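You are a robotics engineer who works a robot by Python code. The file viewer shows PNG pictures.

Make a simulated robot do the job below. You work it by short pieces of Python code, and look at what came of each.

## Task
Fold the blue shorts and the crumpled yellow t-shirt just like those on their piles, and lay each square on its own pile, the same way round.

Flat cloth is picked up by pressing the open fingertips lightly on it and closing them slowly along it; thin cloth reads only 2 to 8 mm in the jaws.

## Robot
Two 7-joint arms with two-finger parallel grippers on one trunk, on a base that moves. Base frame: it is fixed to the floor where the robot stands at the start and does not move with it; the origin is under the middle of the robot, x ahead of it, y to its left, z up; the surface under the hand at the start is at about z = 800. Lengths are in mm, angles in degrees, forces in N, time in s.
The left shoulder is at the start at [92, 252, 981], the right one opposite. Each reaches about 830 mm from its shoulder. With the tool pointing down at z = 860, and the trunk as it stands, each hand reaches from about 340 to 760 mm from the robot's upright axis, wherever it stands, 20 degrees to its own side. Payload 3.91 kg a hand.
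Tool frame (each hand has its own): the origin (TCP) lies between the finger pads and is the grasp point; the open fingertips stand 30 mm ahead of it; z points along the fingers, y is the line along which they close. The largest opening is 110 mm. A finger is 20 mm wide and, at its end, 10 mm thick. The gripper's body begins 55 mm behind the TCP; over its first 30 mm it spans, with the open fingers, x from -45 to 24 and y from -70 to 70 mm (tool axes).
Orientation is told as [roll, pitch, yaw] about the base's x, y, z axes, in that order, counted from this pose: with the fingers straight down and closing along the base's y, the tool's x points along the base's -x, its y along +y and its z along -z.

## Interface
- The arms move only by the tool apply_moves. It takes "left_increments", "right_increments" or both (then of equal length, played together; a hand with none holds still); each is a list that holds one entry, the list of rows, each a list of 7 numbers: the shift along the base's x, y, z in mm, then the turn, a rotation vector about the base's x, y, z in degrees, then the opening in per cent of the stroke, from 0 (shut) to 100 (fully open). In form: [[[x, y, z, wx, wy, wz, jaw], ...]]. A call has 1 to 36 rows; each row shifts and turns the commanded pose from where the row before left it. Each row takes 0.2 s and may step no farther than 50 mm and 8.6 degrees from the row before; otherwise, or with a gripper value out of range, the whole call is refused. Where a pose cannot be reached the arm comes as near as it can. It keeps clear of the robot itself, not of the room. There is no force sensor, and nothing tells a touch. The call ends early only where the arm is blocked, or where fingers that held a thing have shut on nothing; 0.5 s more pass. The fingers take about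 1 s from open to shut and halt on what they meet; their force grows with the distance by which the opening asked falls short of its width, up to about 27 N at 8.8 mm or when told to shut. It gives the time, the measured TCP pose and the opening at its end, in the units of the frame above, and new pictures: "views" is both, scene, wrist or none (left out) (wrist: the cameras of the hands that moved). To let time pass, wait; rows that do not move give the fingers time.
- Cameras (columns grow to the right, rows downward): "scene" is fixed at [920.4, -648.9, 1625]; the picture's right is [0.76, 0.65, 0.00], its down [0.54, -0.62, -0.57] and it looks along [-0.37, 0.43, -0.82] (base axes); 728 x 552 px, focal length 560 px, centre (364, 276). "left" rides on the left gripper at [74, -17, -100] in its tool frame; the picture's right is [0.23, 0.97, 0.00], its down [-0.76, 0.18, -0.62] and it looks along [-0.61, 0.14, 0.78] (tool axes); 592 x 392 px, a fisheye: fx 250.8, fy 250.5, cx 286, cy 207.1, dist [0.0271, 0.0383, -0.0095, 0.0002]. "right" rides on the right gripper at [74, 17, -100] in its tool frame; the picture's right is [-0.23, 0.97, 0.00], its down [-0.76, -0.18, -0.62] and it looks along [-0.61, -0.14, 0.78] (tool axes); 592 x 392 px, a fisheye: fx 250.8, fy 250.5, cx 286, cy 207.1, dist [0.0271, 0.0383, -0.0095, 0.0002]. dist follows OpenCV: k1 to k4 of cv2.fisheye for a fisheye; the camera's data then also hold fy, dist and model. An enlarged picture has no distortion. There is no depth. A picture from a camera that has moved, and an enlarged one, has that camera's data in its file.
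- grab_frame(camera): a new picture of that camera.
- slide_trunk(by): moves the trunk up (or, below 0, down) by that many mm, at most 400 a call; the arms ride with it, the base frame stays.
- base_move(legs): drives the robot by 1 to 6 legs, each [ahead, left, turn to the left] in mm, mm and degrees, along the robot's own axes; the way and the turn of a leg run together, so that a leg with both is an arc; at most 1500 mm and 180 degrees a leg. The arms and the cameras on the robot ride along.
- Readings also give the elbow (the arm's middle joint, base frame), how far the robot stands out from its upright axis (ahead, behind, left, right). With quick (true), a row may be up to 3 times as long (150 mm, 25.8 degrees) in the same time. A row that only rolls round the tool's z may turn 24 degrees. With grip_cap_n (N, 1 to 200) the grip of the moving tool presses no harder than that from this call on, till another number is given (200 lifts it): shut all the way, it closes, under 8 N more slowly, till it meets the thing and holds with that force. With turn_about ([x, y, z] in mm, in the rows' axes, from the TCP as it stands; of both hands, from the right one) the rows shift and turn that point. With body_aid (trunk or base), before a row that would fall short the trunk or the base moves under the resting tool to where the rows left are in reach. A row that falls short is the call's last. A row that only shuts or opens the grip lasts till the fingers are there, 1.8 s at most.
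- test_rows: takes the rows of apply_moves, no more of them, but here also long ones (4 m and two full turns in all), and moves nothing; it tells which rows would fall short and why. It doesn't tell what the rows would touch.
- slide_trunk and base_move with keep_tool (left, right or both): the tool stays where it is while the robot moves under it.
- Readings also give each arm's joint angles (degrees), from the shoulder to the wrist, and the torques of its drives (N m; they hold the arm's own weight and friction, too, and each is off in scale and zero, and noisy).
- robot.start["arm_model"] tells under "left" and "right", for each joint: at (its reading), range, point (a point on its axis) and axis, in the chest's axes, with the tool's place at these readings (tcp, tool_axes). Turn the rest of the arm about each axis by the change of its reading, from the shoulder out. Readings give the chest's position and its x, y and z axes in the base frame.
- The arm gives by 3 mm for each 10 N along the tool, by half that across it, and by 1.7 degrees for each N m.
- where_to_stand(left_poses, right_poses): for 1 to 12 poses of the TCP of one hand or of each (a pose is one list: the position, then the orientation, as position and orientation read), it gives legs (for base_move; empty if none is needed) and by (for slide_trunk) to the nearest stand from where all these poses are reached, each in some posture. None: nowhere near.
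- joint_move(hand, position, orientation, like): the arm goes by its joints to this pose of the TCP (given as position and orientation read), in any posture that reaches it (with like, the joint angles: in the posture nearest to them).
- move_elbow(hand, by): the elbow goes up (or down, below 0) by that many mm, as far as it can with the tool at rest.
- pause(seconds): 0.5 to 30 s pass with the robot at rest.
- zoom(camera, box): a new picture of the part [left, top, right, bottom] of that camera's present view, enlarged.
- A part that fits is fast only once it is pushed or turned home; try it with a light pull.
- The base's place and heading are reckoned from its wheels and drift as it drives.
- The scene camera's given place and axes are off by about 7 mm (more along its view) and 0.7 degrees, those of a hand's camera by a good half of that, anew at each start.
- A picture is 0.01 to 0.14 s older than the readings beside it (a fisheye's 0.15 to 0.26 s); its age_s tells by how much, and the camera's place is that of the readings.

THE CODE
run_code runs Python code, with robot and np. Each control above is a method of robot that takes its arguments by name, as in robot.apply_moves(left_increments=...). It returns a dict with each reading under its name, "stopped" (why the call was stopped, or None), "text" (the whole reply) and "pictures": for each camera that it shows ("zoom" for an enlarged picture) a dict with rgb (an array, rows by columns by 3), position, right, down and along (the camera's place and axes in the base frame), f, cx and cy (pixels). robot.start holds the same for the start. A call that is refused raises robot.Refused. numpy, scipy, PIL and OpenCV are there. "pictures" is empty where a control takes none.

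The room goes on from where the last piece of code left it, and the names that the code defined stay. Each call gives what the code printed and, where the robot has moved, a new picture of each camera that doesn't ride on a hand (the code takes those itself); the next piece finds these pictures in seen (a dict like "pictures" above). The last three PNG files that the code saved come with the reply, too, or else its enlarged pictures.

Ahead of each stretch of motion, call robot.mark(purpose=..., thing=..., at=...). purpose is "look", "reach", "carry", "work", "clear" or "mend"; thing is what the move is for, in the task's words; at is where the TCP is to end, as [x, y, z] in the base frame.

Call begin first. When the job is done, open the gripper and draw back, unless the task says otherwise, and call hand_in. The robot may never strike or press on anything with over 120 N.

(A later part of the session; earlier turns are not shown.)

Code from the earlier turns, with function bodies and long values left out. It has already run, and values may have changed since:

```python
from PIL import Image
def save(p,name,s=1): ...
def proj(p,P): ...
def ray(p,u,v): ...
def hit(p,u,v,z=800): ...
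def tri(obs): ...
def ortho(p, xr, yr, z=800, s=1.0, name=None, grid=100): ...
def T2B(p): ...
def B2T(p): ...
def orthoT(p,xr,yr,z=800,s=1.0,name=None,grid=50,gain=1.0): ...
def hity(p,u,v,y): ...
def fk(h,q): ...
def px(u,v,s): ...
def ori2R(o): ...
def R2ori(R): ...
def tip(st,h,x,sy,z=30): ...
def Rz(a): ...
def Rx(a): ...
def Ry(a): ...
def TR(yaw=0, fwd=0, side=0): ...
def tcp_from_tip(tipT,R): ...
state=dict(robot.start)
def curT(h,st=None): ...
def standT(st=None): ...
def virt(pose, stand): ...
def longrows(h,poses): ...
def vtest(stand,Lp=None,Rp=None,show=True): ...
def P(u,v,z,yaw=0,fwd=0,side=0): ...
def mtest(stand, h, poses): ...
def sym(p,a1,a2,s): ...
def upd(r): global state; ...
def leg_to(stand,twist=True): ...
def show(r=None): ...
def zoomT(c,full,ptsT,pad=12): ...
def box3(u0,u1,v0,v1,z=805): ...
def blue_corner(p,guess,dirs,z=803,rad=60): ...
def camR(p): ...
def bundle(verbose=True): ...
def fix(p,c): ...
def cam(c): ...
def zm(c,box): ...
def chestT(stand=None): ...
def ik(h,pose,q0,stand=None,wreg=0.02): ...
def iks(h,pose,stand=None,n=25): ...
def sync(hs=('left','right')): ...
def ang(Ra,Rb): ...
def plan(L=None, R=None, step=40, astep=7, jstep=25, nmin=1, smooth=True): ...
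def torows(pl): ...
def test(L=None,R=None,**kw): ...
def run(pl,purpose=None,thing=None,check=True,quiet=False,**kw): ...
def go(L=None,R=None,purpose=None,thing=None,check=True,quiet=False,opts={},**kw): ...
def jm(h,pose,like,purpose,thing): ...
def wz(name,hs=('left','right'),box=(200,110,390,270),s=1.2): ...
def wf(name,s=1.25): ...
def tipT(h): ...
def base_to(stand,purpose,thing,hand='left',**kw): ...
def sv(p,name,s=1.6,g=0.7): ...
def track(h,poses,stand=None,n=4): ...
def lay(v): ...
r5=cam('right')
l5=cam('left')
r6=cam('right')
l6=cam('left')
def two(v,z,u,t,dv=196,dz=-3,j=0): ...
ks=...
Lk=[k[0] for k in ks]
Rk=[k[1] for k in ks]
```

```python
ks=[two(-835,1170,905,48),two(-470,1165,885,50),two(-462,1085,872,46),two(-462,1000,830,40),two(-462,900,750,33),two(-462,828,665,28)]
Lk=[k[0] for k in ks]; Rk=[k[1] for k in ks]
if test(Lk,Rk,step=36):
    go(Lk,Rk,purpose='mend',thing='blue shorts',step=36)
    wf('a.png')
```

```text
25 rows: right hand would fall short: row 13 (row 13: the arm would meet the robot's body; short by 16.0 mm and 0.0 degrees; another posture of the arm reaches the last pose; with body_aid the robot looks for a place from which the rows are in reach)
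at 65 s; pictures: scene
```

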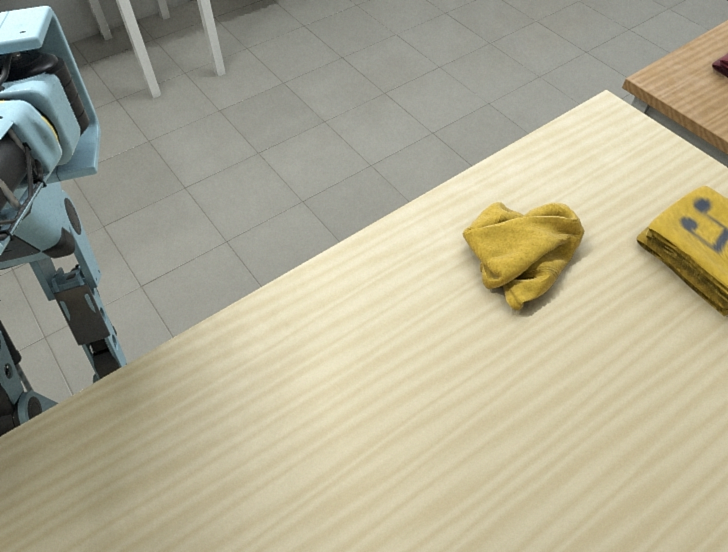

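```python
for u1,t1,z1_ in((870,50,1160),(860,45,1150),(875,56,1160),(850,50,1140)):
    ks=[two(-835,1165,900,48),two(-480,z1_,u1,t1),two(-462,1085,u1-12,t1-3),two(-462,1000,820,40),two(-462,900,745,33),two(-462,828,665,28)]
    Lk=[k[0] for k in ks]; Rk=[k[1] for k in ks]
    if test(Lk,Rk,step=36):
        go(Lk,Rk,purpose='mend',thing='blue shorts',step=36); wf('a.png'); break
```

```text
24 rows: every row is in reach
71.1 left tip [ 664.6 -461.8  828.1] err [-0.4  0.2  0.1] 0.2 w 6.8 q [111.8, 66.7, -124.0, 140.7, -147.9, 75.3, 17.3] tq [8.79, 0.39, 6.04, 2.46]
71.1 right tip [ 665.1 -657.3  825.6] err [0.1 0.8 0.6] 0.3 w 4.1 q [107.6, -4.6, -110.3, 95.8, 52.0, -70.9, 3.9] tq [10.61, -0.34, 7.42, -0.06]
at 71 s; pictures: scene, a.png
```

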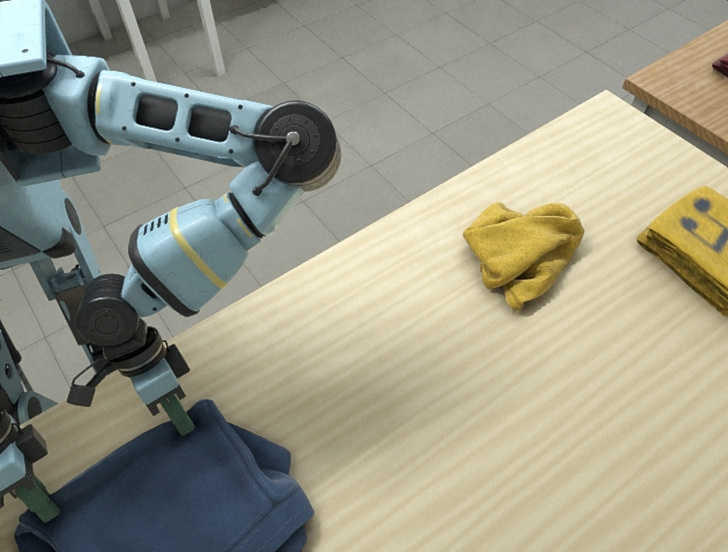

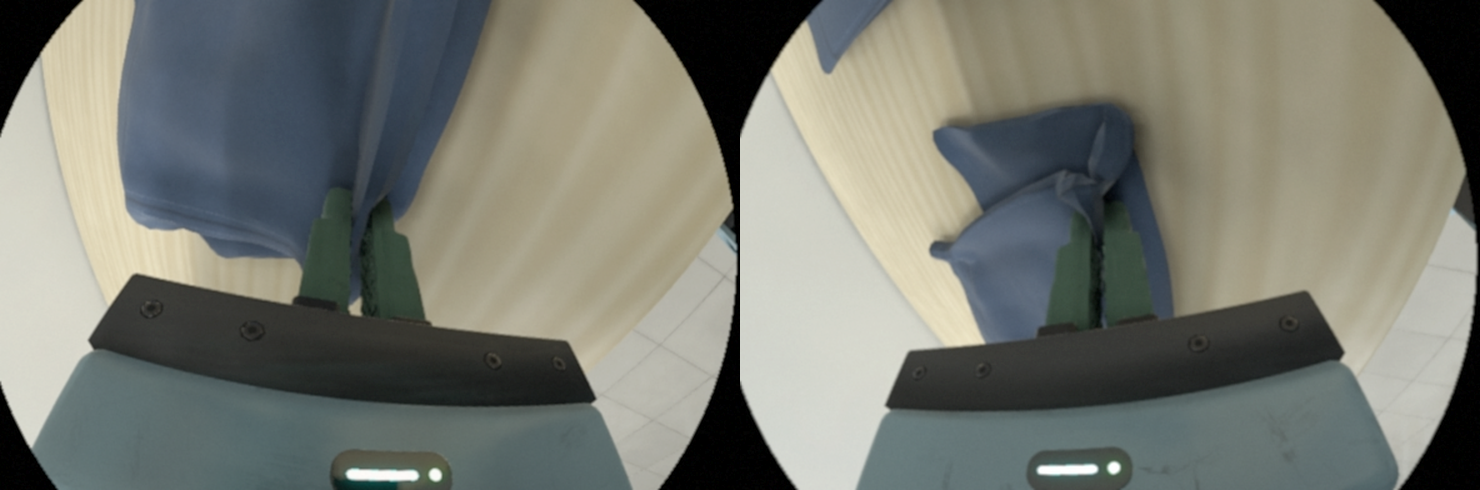

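```python
Lk=[(P(663,-462,830,90,0,-28),26),(P(645,-462,875,90,0,-26),30),(P(720,-440,960,55,0,-10),50),(P(880,-430,960,0,15,0),60)]
Rk=[(P(663,-658,827,90,0,-28),26),(P(645,-658,872,90,0,-26),30),(P(700,-665,950,60,0,-12),50),(P(790,-670,990,0,15,0),60)]
if test(Lk,Rk,step=36,astep=8):
    go(Lk,Rk,purpose='mend',thing='blue shorts',step=36,astep=8); wf('a.png')
    l7=cam('left'); r7=cam('right'); s7=cam('scene')
    Image.fromarray(np.hstack([orthoT(x,(560,1060),(-780,-330),z=815,s=1.2,gain=1.4) for x in(l7,r7,s7)])).save('b.png')
```

```text
16 rows: left hand would fall short: row 3 (row 3: joint 4 at its end (1 is at the shoulder); short by 29.0 mm and 1.0 degrees; another posture of the arm reaches the last pose; with body_aid the robot looks for a place from which the rows are in reach)
at 71 s; pictures: scene
```

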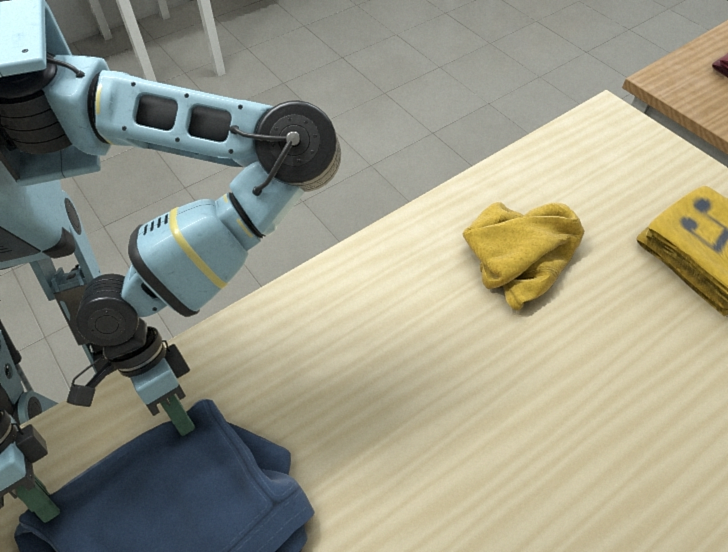

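```python
Lk=[(P(663,-462,830,90,0,-26),26),(P(652,-462,872,90,0,-15),30),(P(725,-440,950,55,0,-3),50),(P(880,-430,960,0,15,0),60)]
Rk=[(P(663,-658,827,90,0,-26),26),(P(652,-658,870,90,0,-15),30),(P(700,-665,950,60,0,-5),50),(P(790,-670,990,0,15,0),60)]
if test(Lk,Rk,step=36,astep=8):
    go(Lk,Rk,purpose='mend',thing='blue shorts',step=36,astep=8); wf('a.png')
    l7=cam('left'); r7=cam('right'); s7=cam('scene')
    Image.fromarray(np.hstack([orthoT(x,(560,1060),(-780,-330),z=815,s=1.2,gain=1.4) for x in(l7,r7,s7)])).save('b.png')
```

```text
16 rows: every row is in reach
74.9 left tip [ 879.9 -430.3  959.7] err [-0.1 -0.3 -0.3] 0.0 w 58.8 q [129.6, 58.7, -112.4, 92.4, -94.0, 71.9, -127.2] tq [14.99, -2.97, 9.13, -1.25]
74.9 right tip [ 790.2 -668.4  990.7] err [0.2 1.7 0.7] 0.2 w 59.8 q [116.9, -14.8, -89.0, 52.9, 81.2, -82.3, 49.6] tq [13.23, 1.95, 6.05, -0.47]
at 75 s; pictures: scene, a.png, b.png
```

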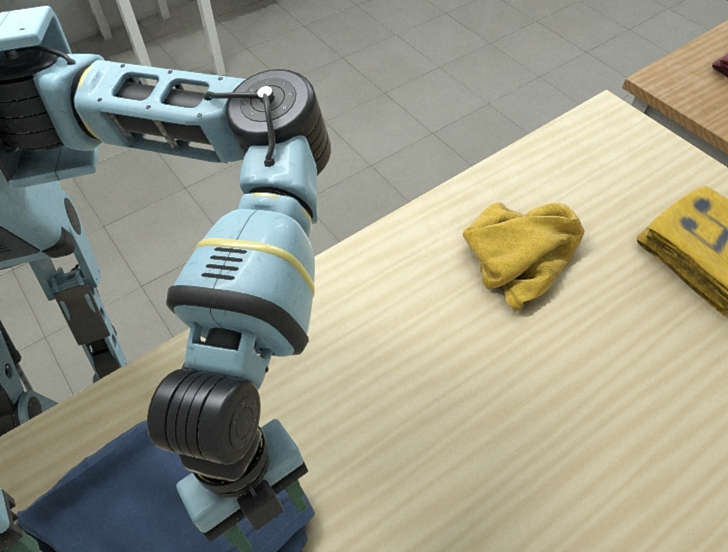

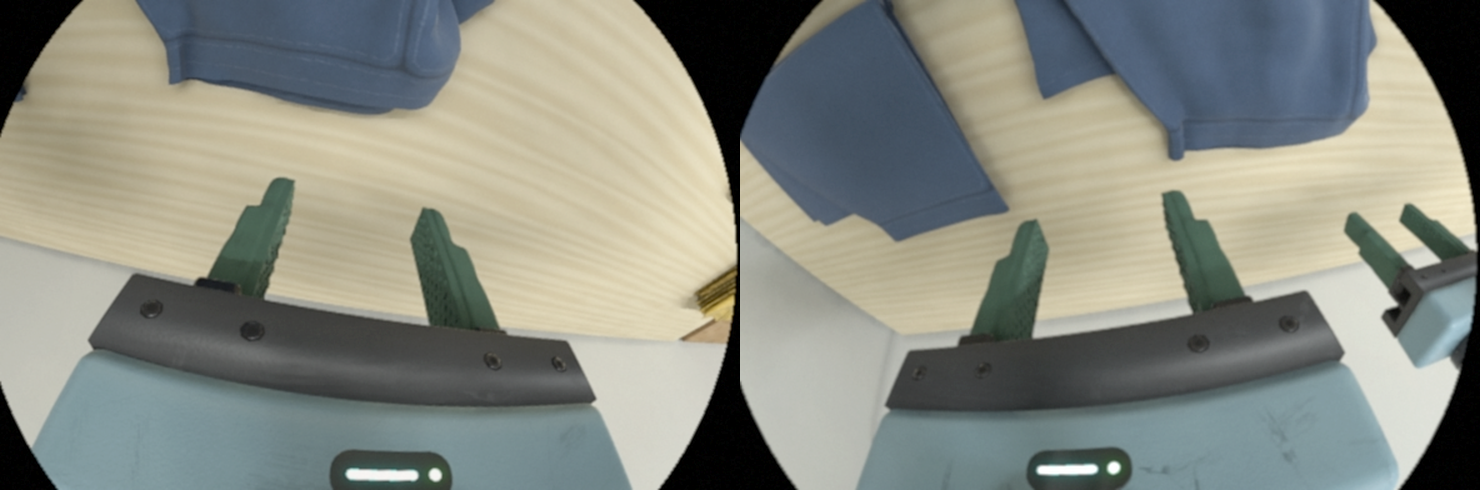

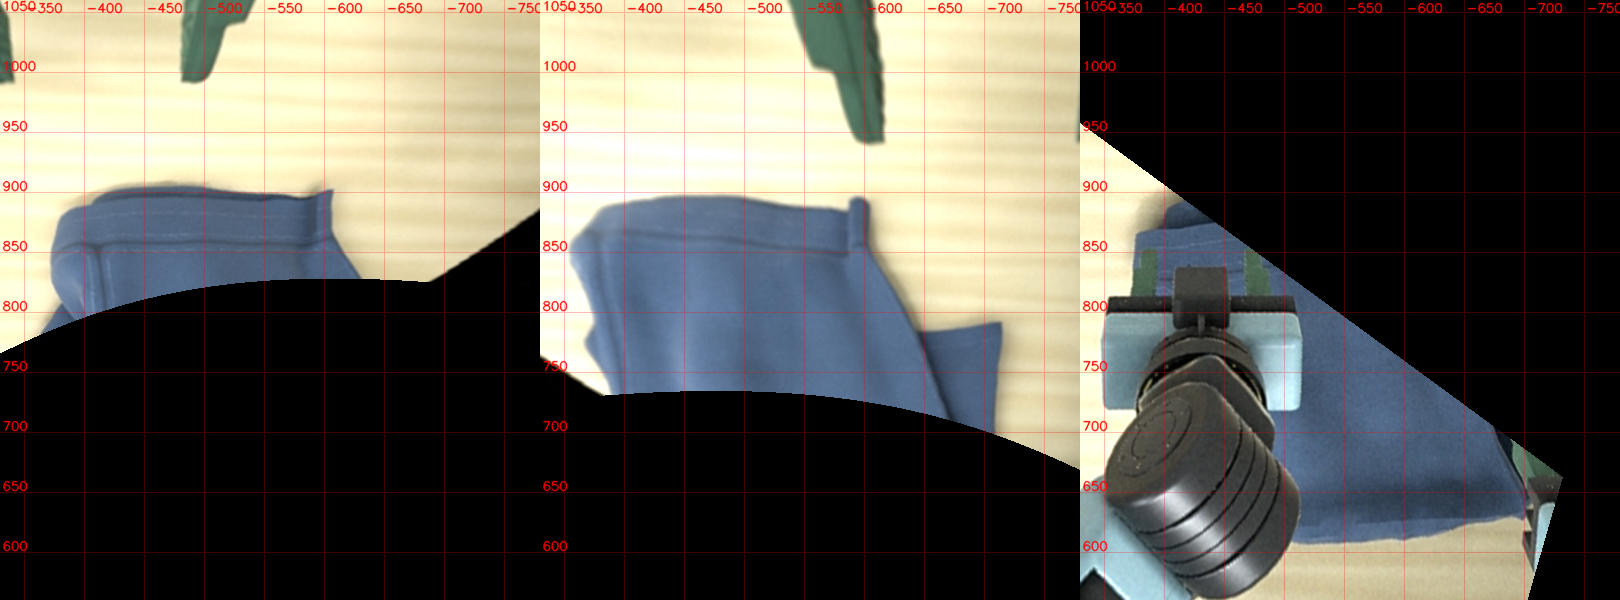

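```python
sv(zm('left',[120,5,390,130]),'a.png',2.2,0.55); sv(zm('scene',[200,440,340,552]),'b.png',1.5,0.6); sv(zm('right',[280,10,520,160]),'c.png',2,0.55)
```

```text
at 75 s; pictures: a.png, b.png, c.png
```

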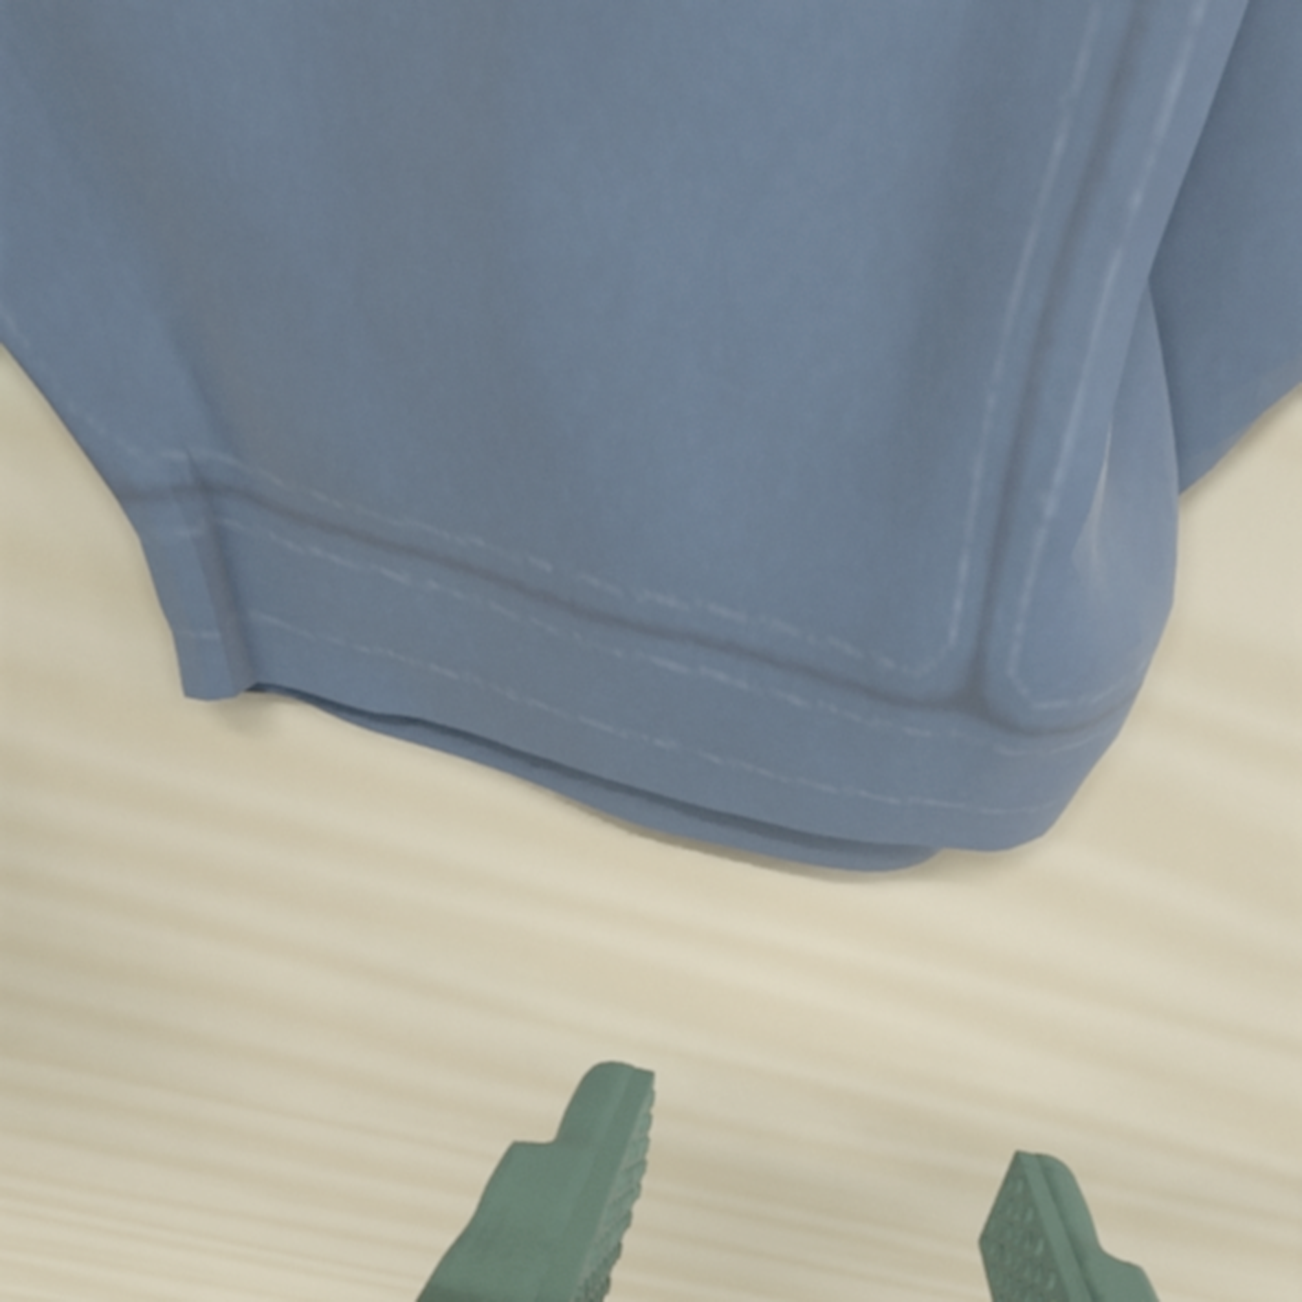

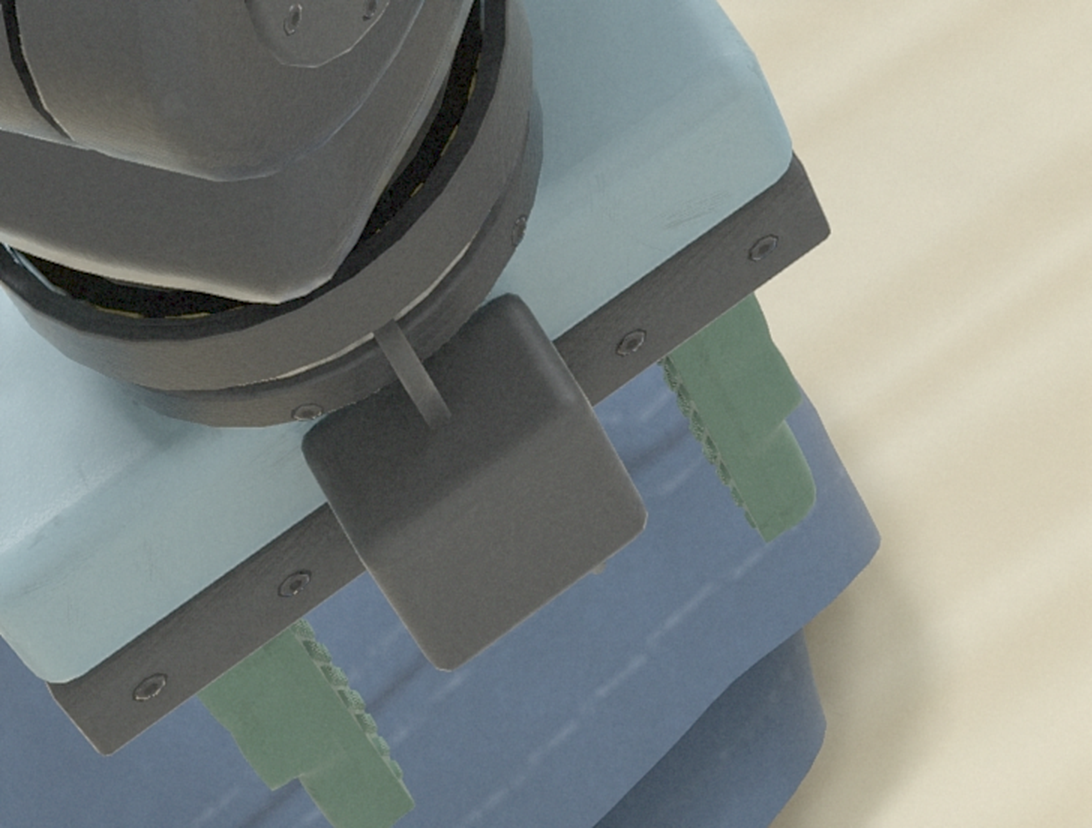

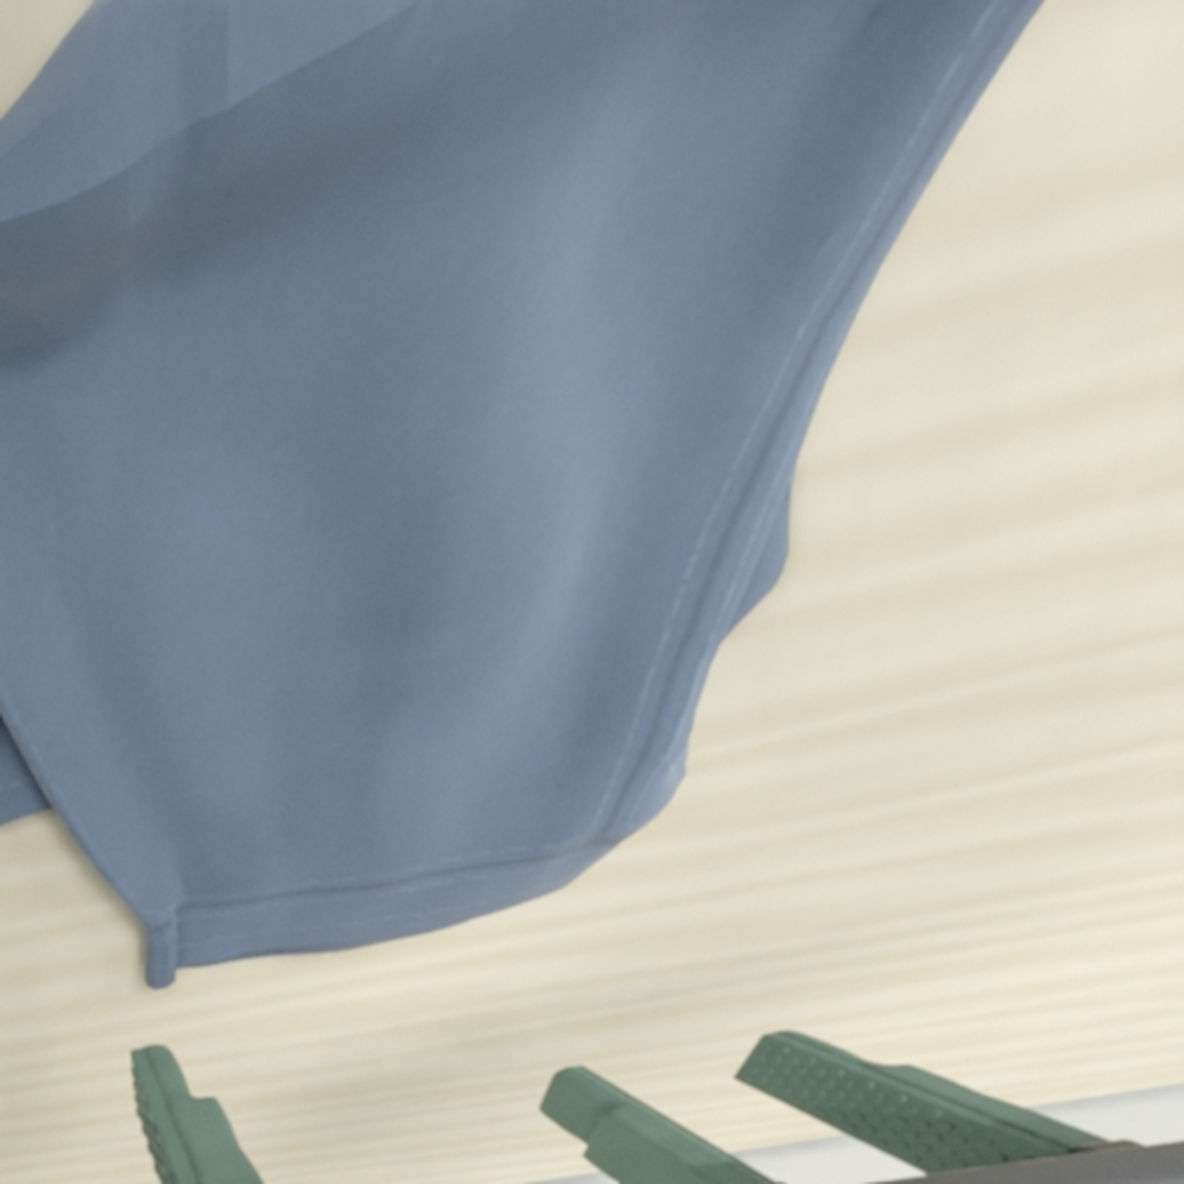

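```python
za=zm('left',[120,5,390,130]); zc=zm('right',[280,10,520,160])
def triT(o): X,r=tri(o); return B2T(X).round(1),r
print('ridge end',triT([(za,*px(215,699,2.2)),(zc,*px(161,987,2))]))
print('ridge at seam',triT([(za,*px(170,492,2.2)),(zc,*px(160,922,2))]))
print('centre seam/waistband',triT([(za,*px(975,703,2.2)),(zc,*px(606,846,2))]))
zp=zm('right',[0,0,230,200]); orthoT([r7,zp],(600,1000),(-1180,-740),z=828,s=2,name='a.png',gain=1.3,grid=20)
```

```text
ridge end (array([ 897.1, -596. ,  818.2]), array([2.8, 2.8]))
ridge at seam (array([ 857.6, -595.1,  813.3]), array([2.6, 2.6]))
centre seam/waistband (array([ 840. , -415.7,  860.5]), array([0.8, 0.8]))
at 75 s; pictures: a.png
```

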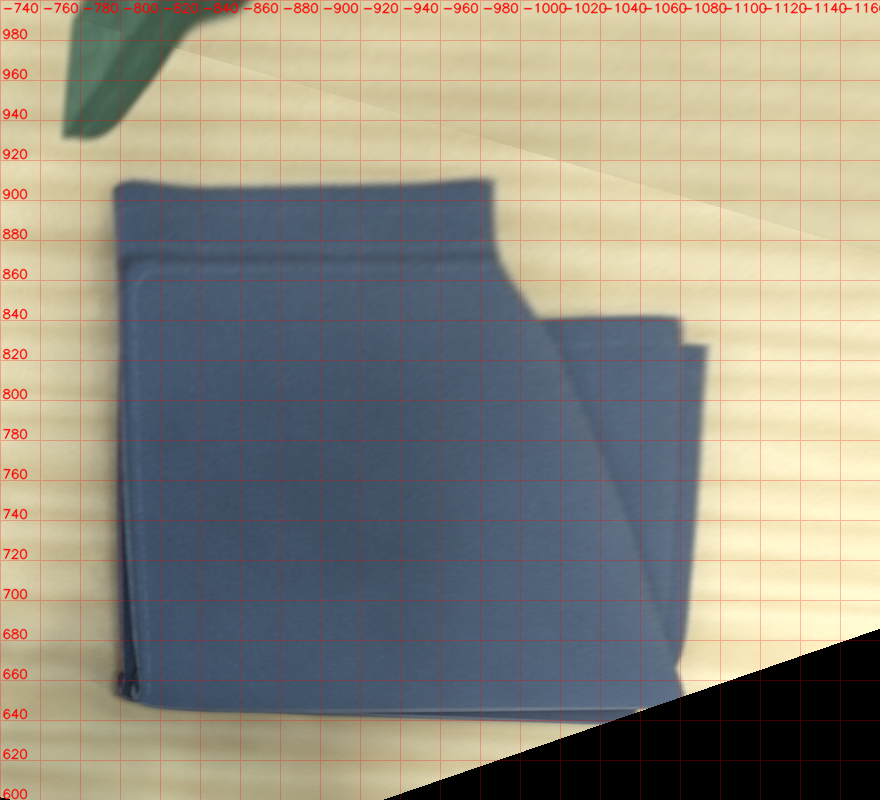

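```python
show()
for s in((130,-470,0),(100,-470,0)):
    print(s)
    vtest(s,None,[P(878,-595,860,0,35),P(878,-595,808,0,35),P(820,-600,1330,0,70),P(950,-660,1290,0,75),P(750,-660,1080,0,55),P(480,-660,830,0,20)])
    vtest(s,[P(800,-330,1100,0,60),P(950,-300,1290,0,75),P(750,-300,1080,0,55),P(480,-300,830,0,20),P(480,-630,840,0,20)],None)
    vtest(s,[P(520,-480,950,60,0,-40),P(440,-490,830,90,0,-70),P(492,-490,808,90,0,-70)],[P(520,-680,950,60,0,-40),P(440,-660,830,90,0,-70),P(492,-660,808,90,0,-70)])
```

```text
t 74.9 stopped None stand [ 204.5 -634.   -18.5] chest [94.5, -680.2, 1178.5]
left tip [ 879.9 -430.3  959.7] ori [ -0. -15.  -0.] w 58.8 q [129.6, 58.7, -112.4, 92.4, -94.0, 71.9, -127.2]
right tip [ 790.2 -668.4  990.7] ori [ -0.1 -15.1   0.2] w 59.8 q [116.9, -14.8, -89.0, 52.9, 81.2, -82.3, 49.6]
(130, -470, 0)
every row is in reach
left hand would fall short: row 1, 2, 3, 4, 5 (row 1: the arm would meet the other arm; short by 96.0 mm and 16.0 degrees; another posture of the arm reaches the last pose; with body_aid the robot looks for a place from which the rows are in reach)
left hand would fall short: row 2, 3 (row 2: the arm would meet the robot's body; short by 43.0 mm and 11.0 degrees; another posture of the arm reaches the last pose; with body_aid the robot looks for a place from which the rows are in reach)
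right hand would fall short: row 1, 2, 3 (row 1: joint 4 at its end (1 is at the shoulder); short by 11.0 mm and 1.0 degrees; another posture of the arm reaches the last pose; with body_aid the robot looks for a place from which the rows are in reach)
(100, -470, 0)
every row is in reach
left hand would fall short: row 1, 2, 3, 4, 5 (row 1: the arm would meet the other arm; short by 100.0 mm and 16.0 degrees; another posture of the arm reaches the last pose; with body_aid the robot looks for a place from which the rows are in reach)
left hand would fall short: row 2, 3 (row 2: the arm would meet the robot's body; short by 26.0 mm and 7.0 degrees; another posture of the arm reaches the last pose; with body_aid the robot looks for a place from which the rows are in reach)
right hand would fall short: row 2, 3 (row 2: joint 4 at its end (1 is at the shoulder); short by 140.0 mm and 37.0 degrees; another posture of the arm reaches the last pose; with body_aid the robot looks for a place from which the rows are in reach)
at 75 s; pictures: scene
```

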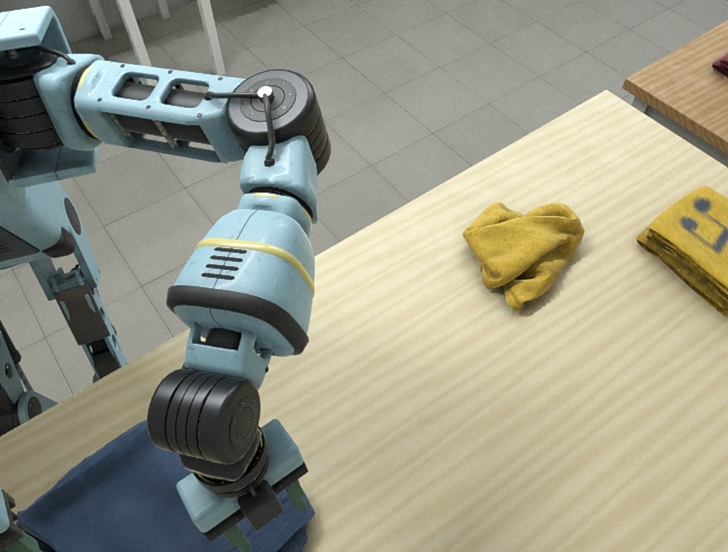

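```python
base_to((130,-470,0),'mend','blue shorts','right')
Lk=[(P(720,-250,1000,0,30),70)]; Rk=[(P(876,-595,865,0,35),44)]
if test(Lk,Rk,step=40):
    go(Lk,Rk,purpose='mend',thing='blue shorts',step=40)
    r8=cam('right'); l8=cam('left'); s8=cam('scene'); wf('a.png')
    Image.fromarray(np.hstack([orthoT(x,(760,960),(-700,-480),z=814,s=3,gain=1.4,grid=20) for x in([r8,zm('right',[200,20,400,190])],l8)])).save('b.png')
```

```text
t 77.3 stopped None stand [ 1.323e+02 -4.696e+02 -4.000e-01] chest [62.0, -493.2, 1178.1]
left tip [708.3 -64.6 960.2] ori [  0.  -15.   18.3] w 58.8 q [129.7, 58.9, -112.4, 92.6, -94.0, 72.0, -127.1]
right tip [ 698.8 -319.9  990.3] ori [ -0.1 -15.1  18.4] w 59.8 q [116.8, -14.6, -89.0, 53.0, 81.2, -82.3, 49.6]
10 rows: every row is in reach
79.8 left tip [ 720.  -249.4  999.8] err [-0.   0.7 -0.2] 0.3 w 71.1 q [131.0, 45.5, -109.3, 108.1, -108.3, 66.6, -111.5] tq [15.62, -0.94, 9.19, -1.28]
79.8 right tip [ 875.7 -595.3  865.1] err [-0.2 -0.3  0.1] 0.2 w 45.2 q [104.6, 14.2, -98.0, 56.2, 59.7, -53.3, 54.9] tq [15.2, -0.09, 6.39, -0.29]
at 80 s; pictures: scene, a.png, b.png
```

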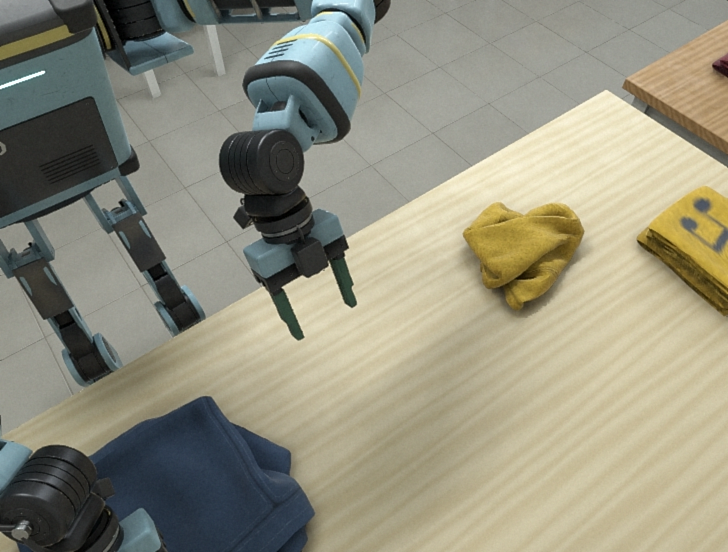

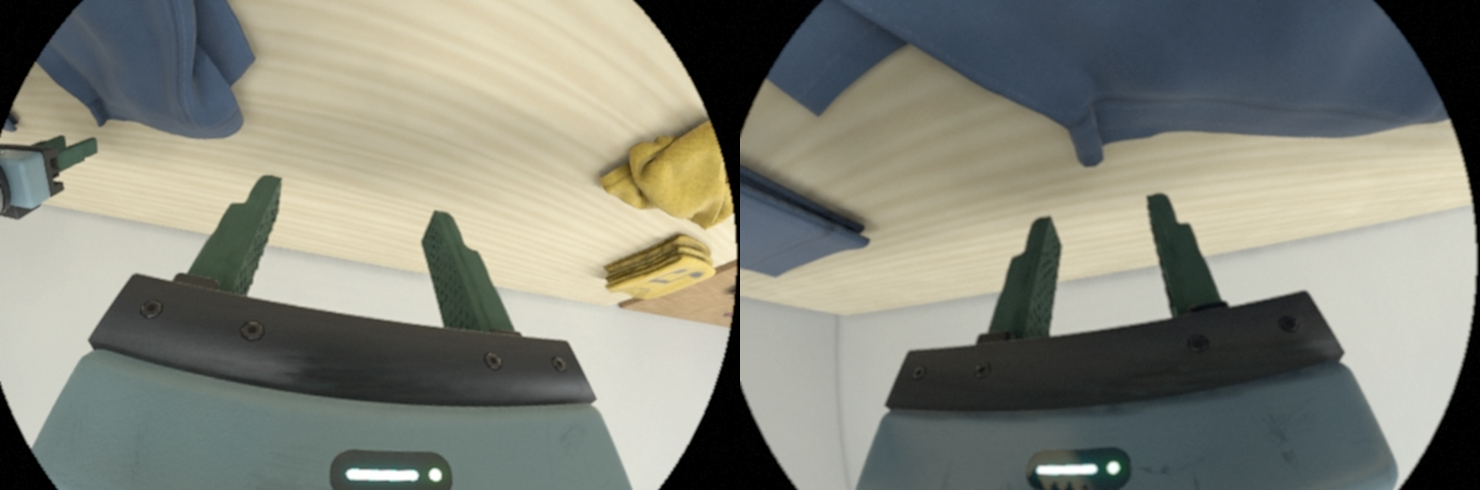

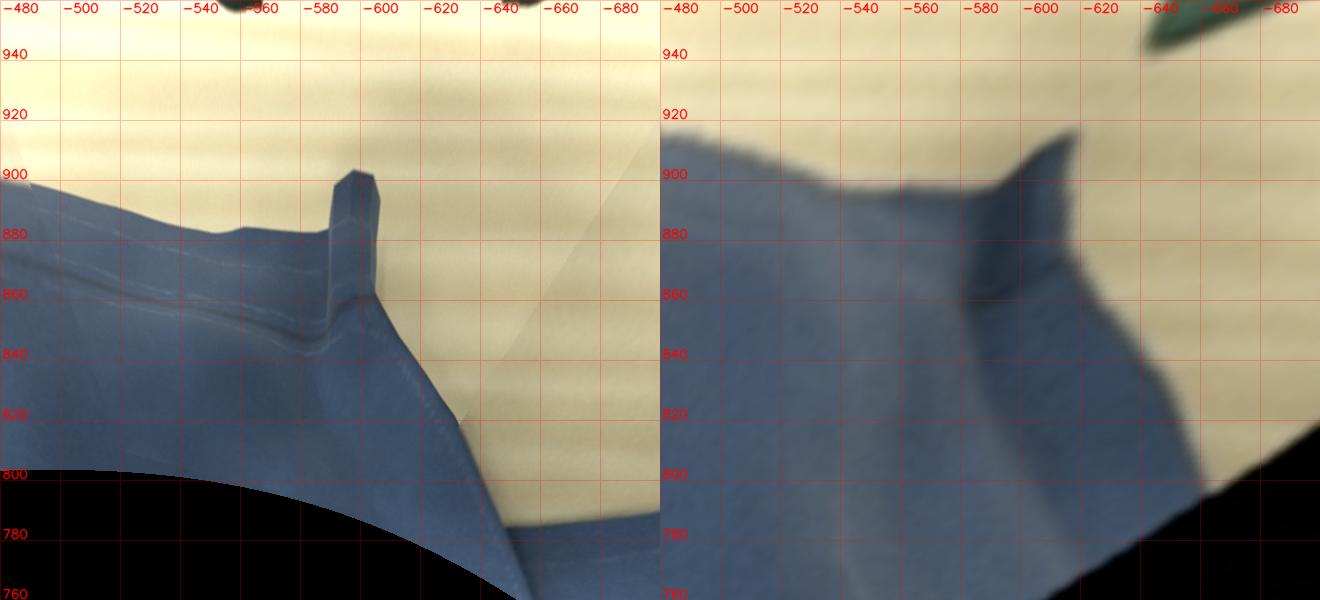

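```python
go(R=[(P(884,-592,825,0,35),46),(P(884,-592,807.5,0,35),46)],purpose='mend',thing='blue shorts',step=15)
go(R=[(P(884,-586,807.5,0,35),14),(P(884,-584,808.5,0,35),0)],step=3,jstep=7,smooth=False)
wz('b.png',hs=('right',))
Rk=[(P(880,-590,900,0,42),0),(P(820,-600,1150,0,62),0),(P(790,-600,1340,0,75),0)]
if state['right_gripper_width']>2 and test(None,Rk,step=42):
    go(R=Rk,purpose='mend',thing='blue shorts',step=42); wf('a.png')
```

```text
81.2 right tip [ 883.8 -592.3  807.2] err [-0.2 -0.3 -0.3] 0.2 w 45.2 q [98.4, 8.6, -97.3, 44.0, 58.6, -47.1, 50.9] tq [14.71, -0.88, 5.38, -0.41]
82.7 right tip [ 883.7 -585.   808.9] err [-0.3 -1.   0.4] 0.2 w 7.5 q [98.4, 7.6, -97.1, 43.4, 58.3, -47.4, 51.1] tq [15.0, -1.4, 5.45, -0.51]
14 rows: every row is in reach
86.5 right tip [ 790.1 -600.8 1339.9] err [ 0.  -0.8 -0.2] 0.2 w 7.5 q [141.1, 31.1, -87.0, 97.1, 46.4, -74.2, 70.8] tq [12.82, 0.27, 8.68, -3.23]
at 89 s; pictures: scene, b.png, a.png
```

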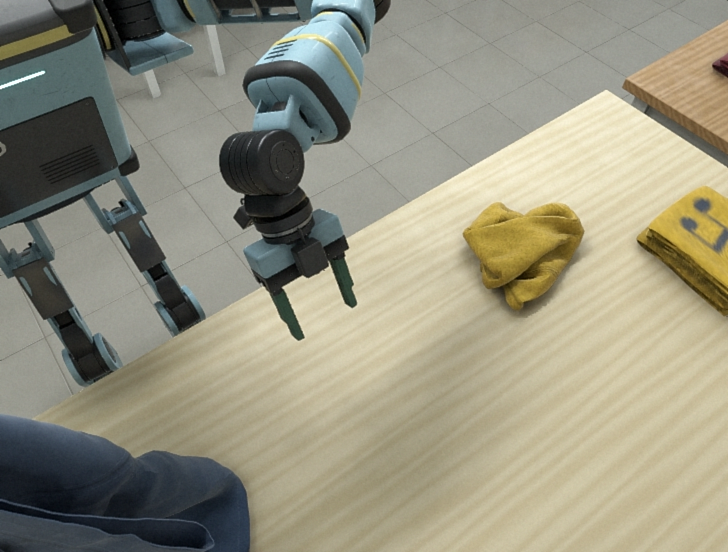

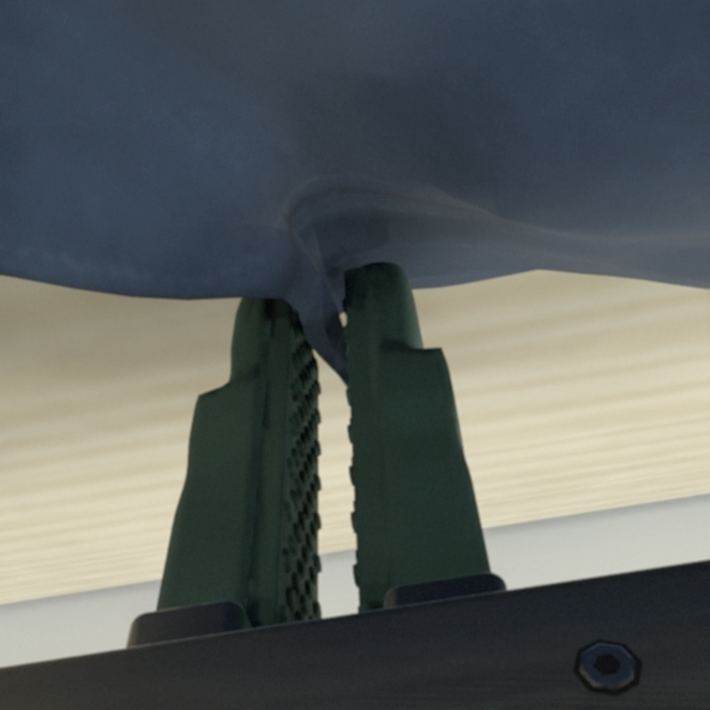

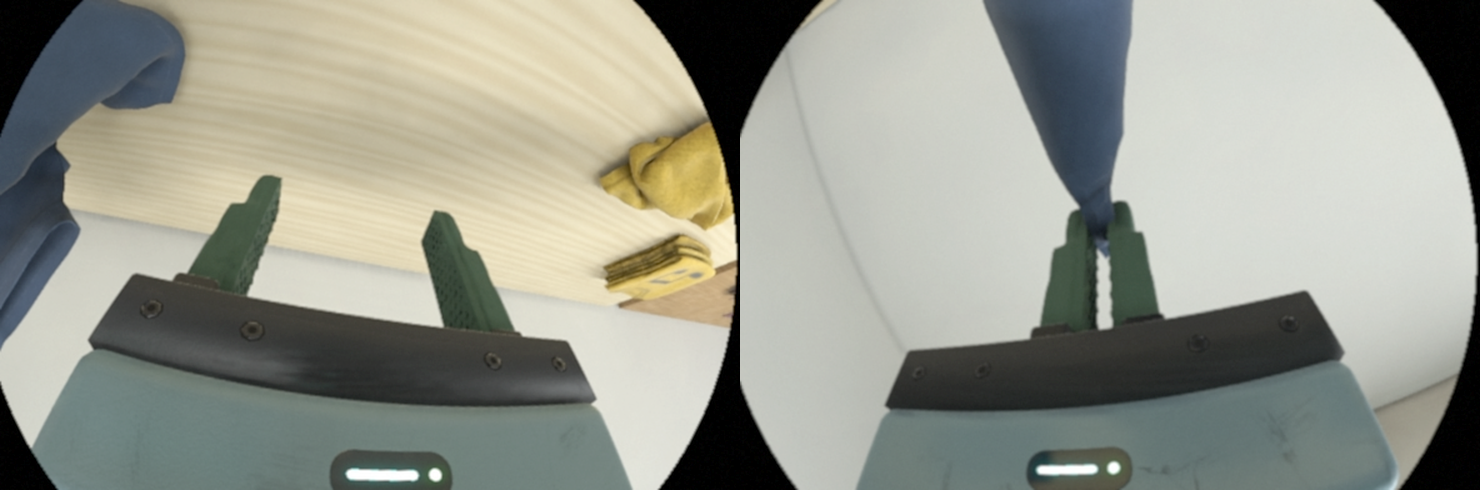

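```python
zs=zm('scene',[0,400,270,552]); sv(zs,'a.png',1.8,0.6)
zl=zm('left',[2,100,120,280]); sv(zl,'b.png',2,0.6)
```

```text
at 94 s; pictures: a.png, b.png
```

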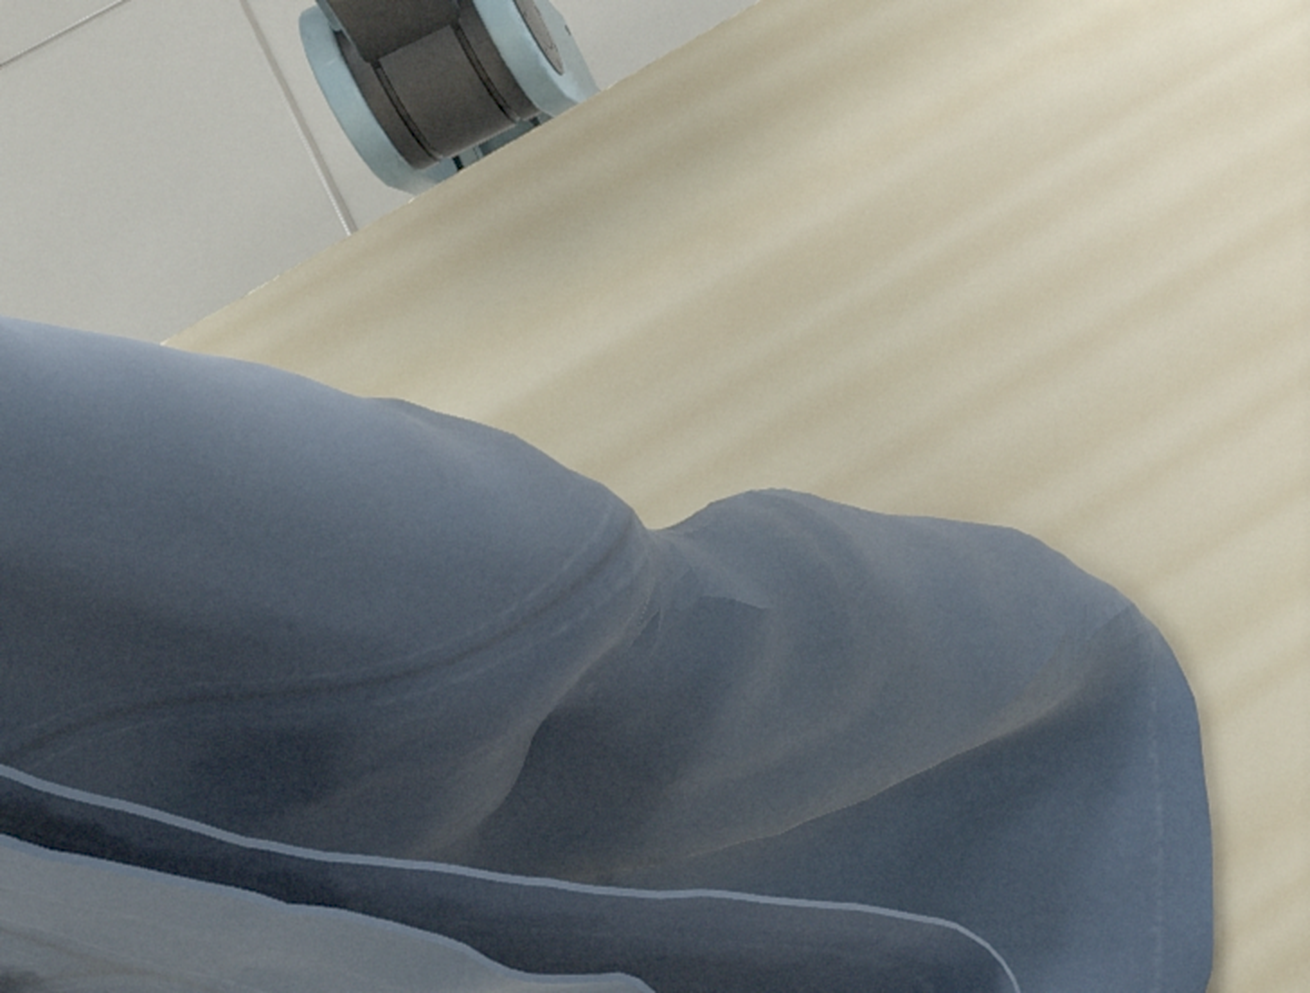

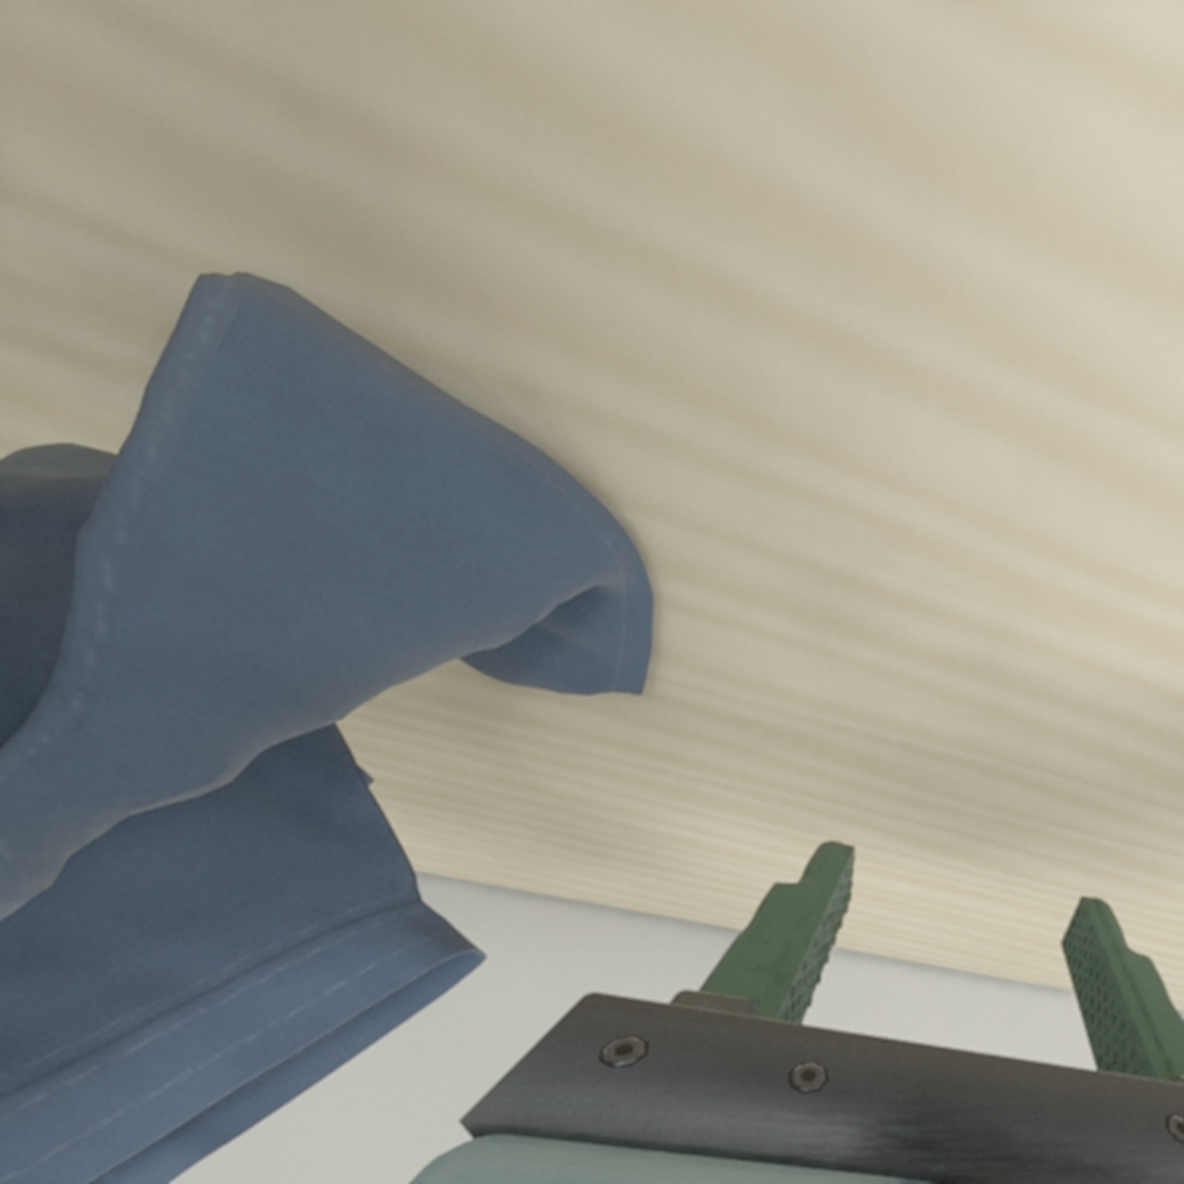

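```python
zs=zm('scene',[0,400,270,552]); sv(zs,'a.png',1.5,0.6)
zl=zm('left',[2,100,120,280]); sv(zl,'b.png',2,0.6)
for uv in((1020,1020),(980,1050),(1020,1080)): print(triT([(zl,*px(485,957,2)),(zs,*px(*uv,1.8))]))
print(robot.grab_frame(camera='left').get('time_s'))
```

```text
(array([ 879.5, -494.9, 1005.4]), array([0.7, 0.7]))
(array([ 881.9, -501.1, 1005.2]), array([4.2, 4.2]))
(array([ 888.3, -500.9, 1003.2]), array([0.1, 0.1]))
None
at 95 s; pictures: a.png, b.png
```

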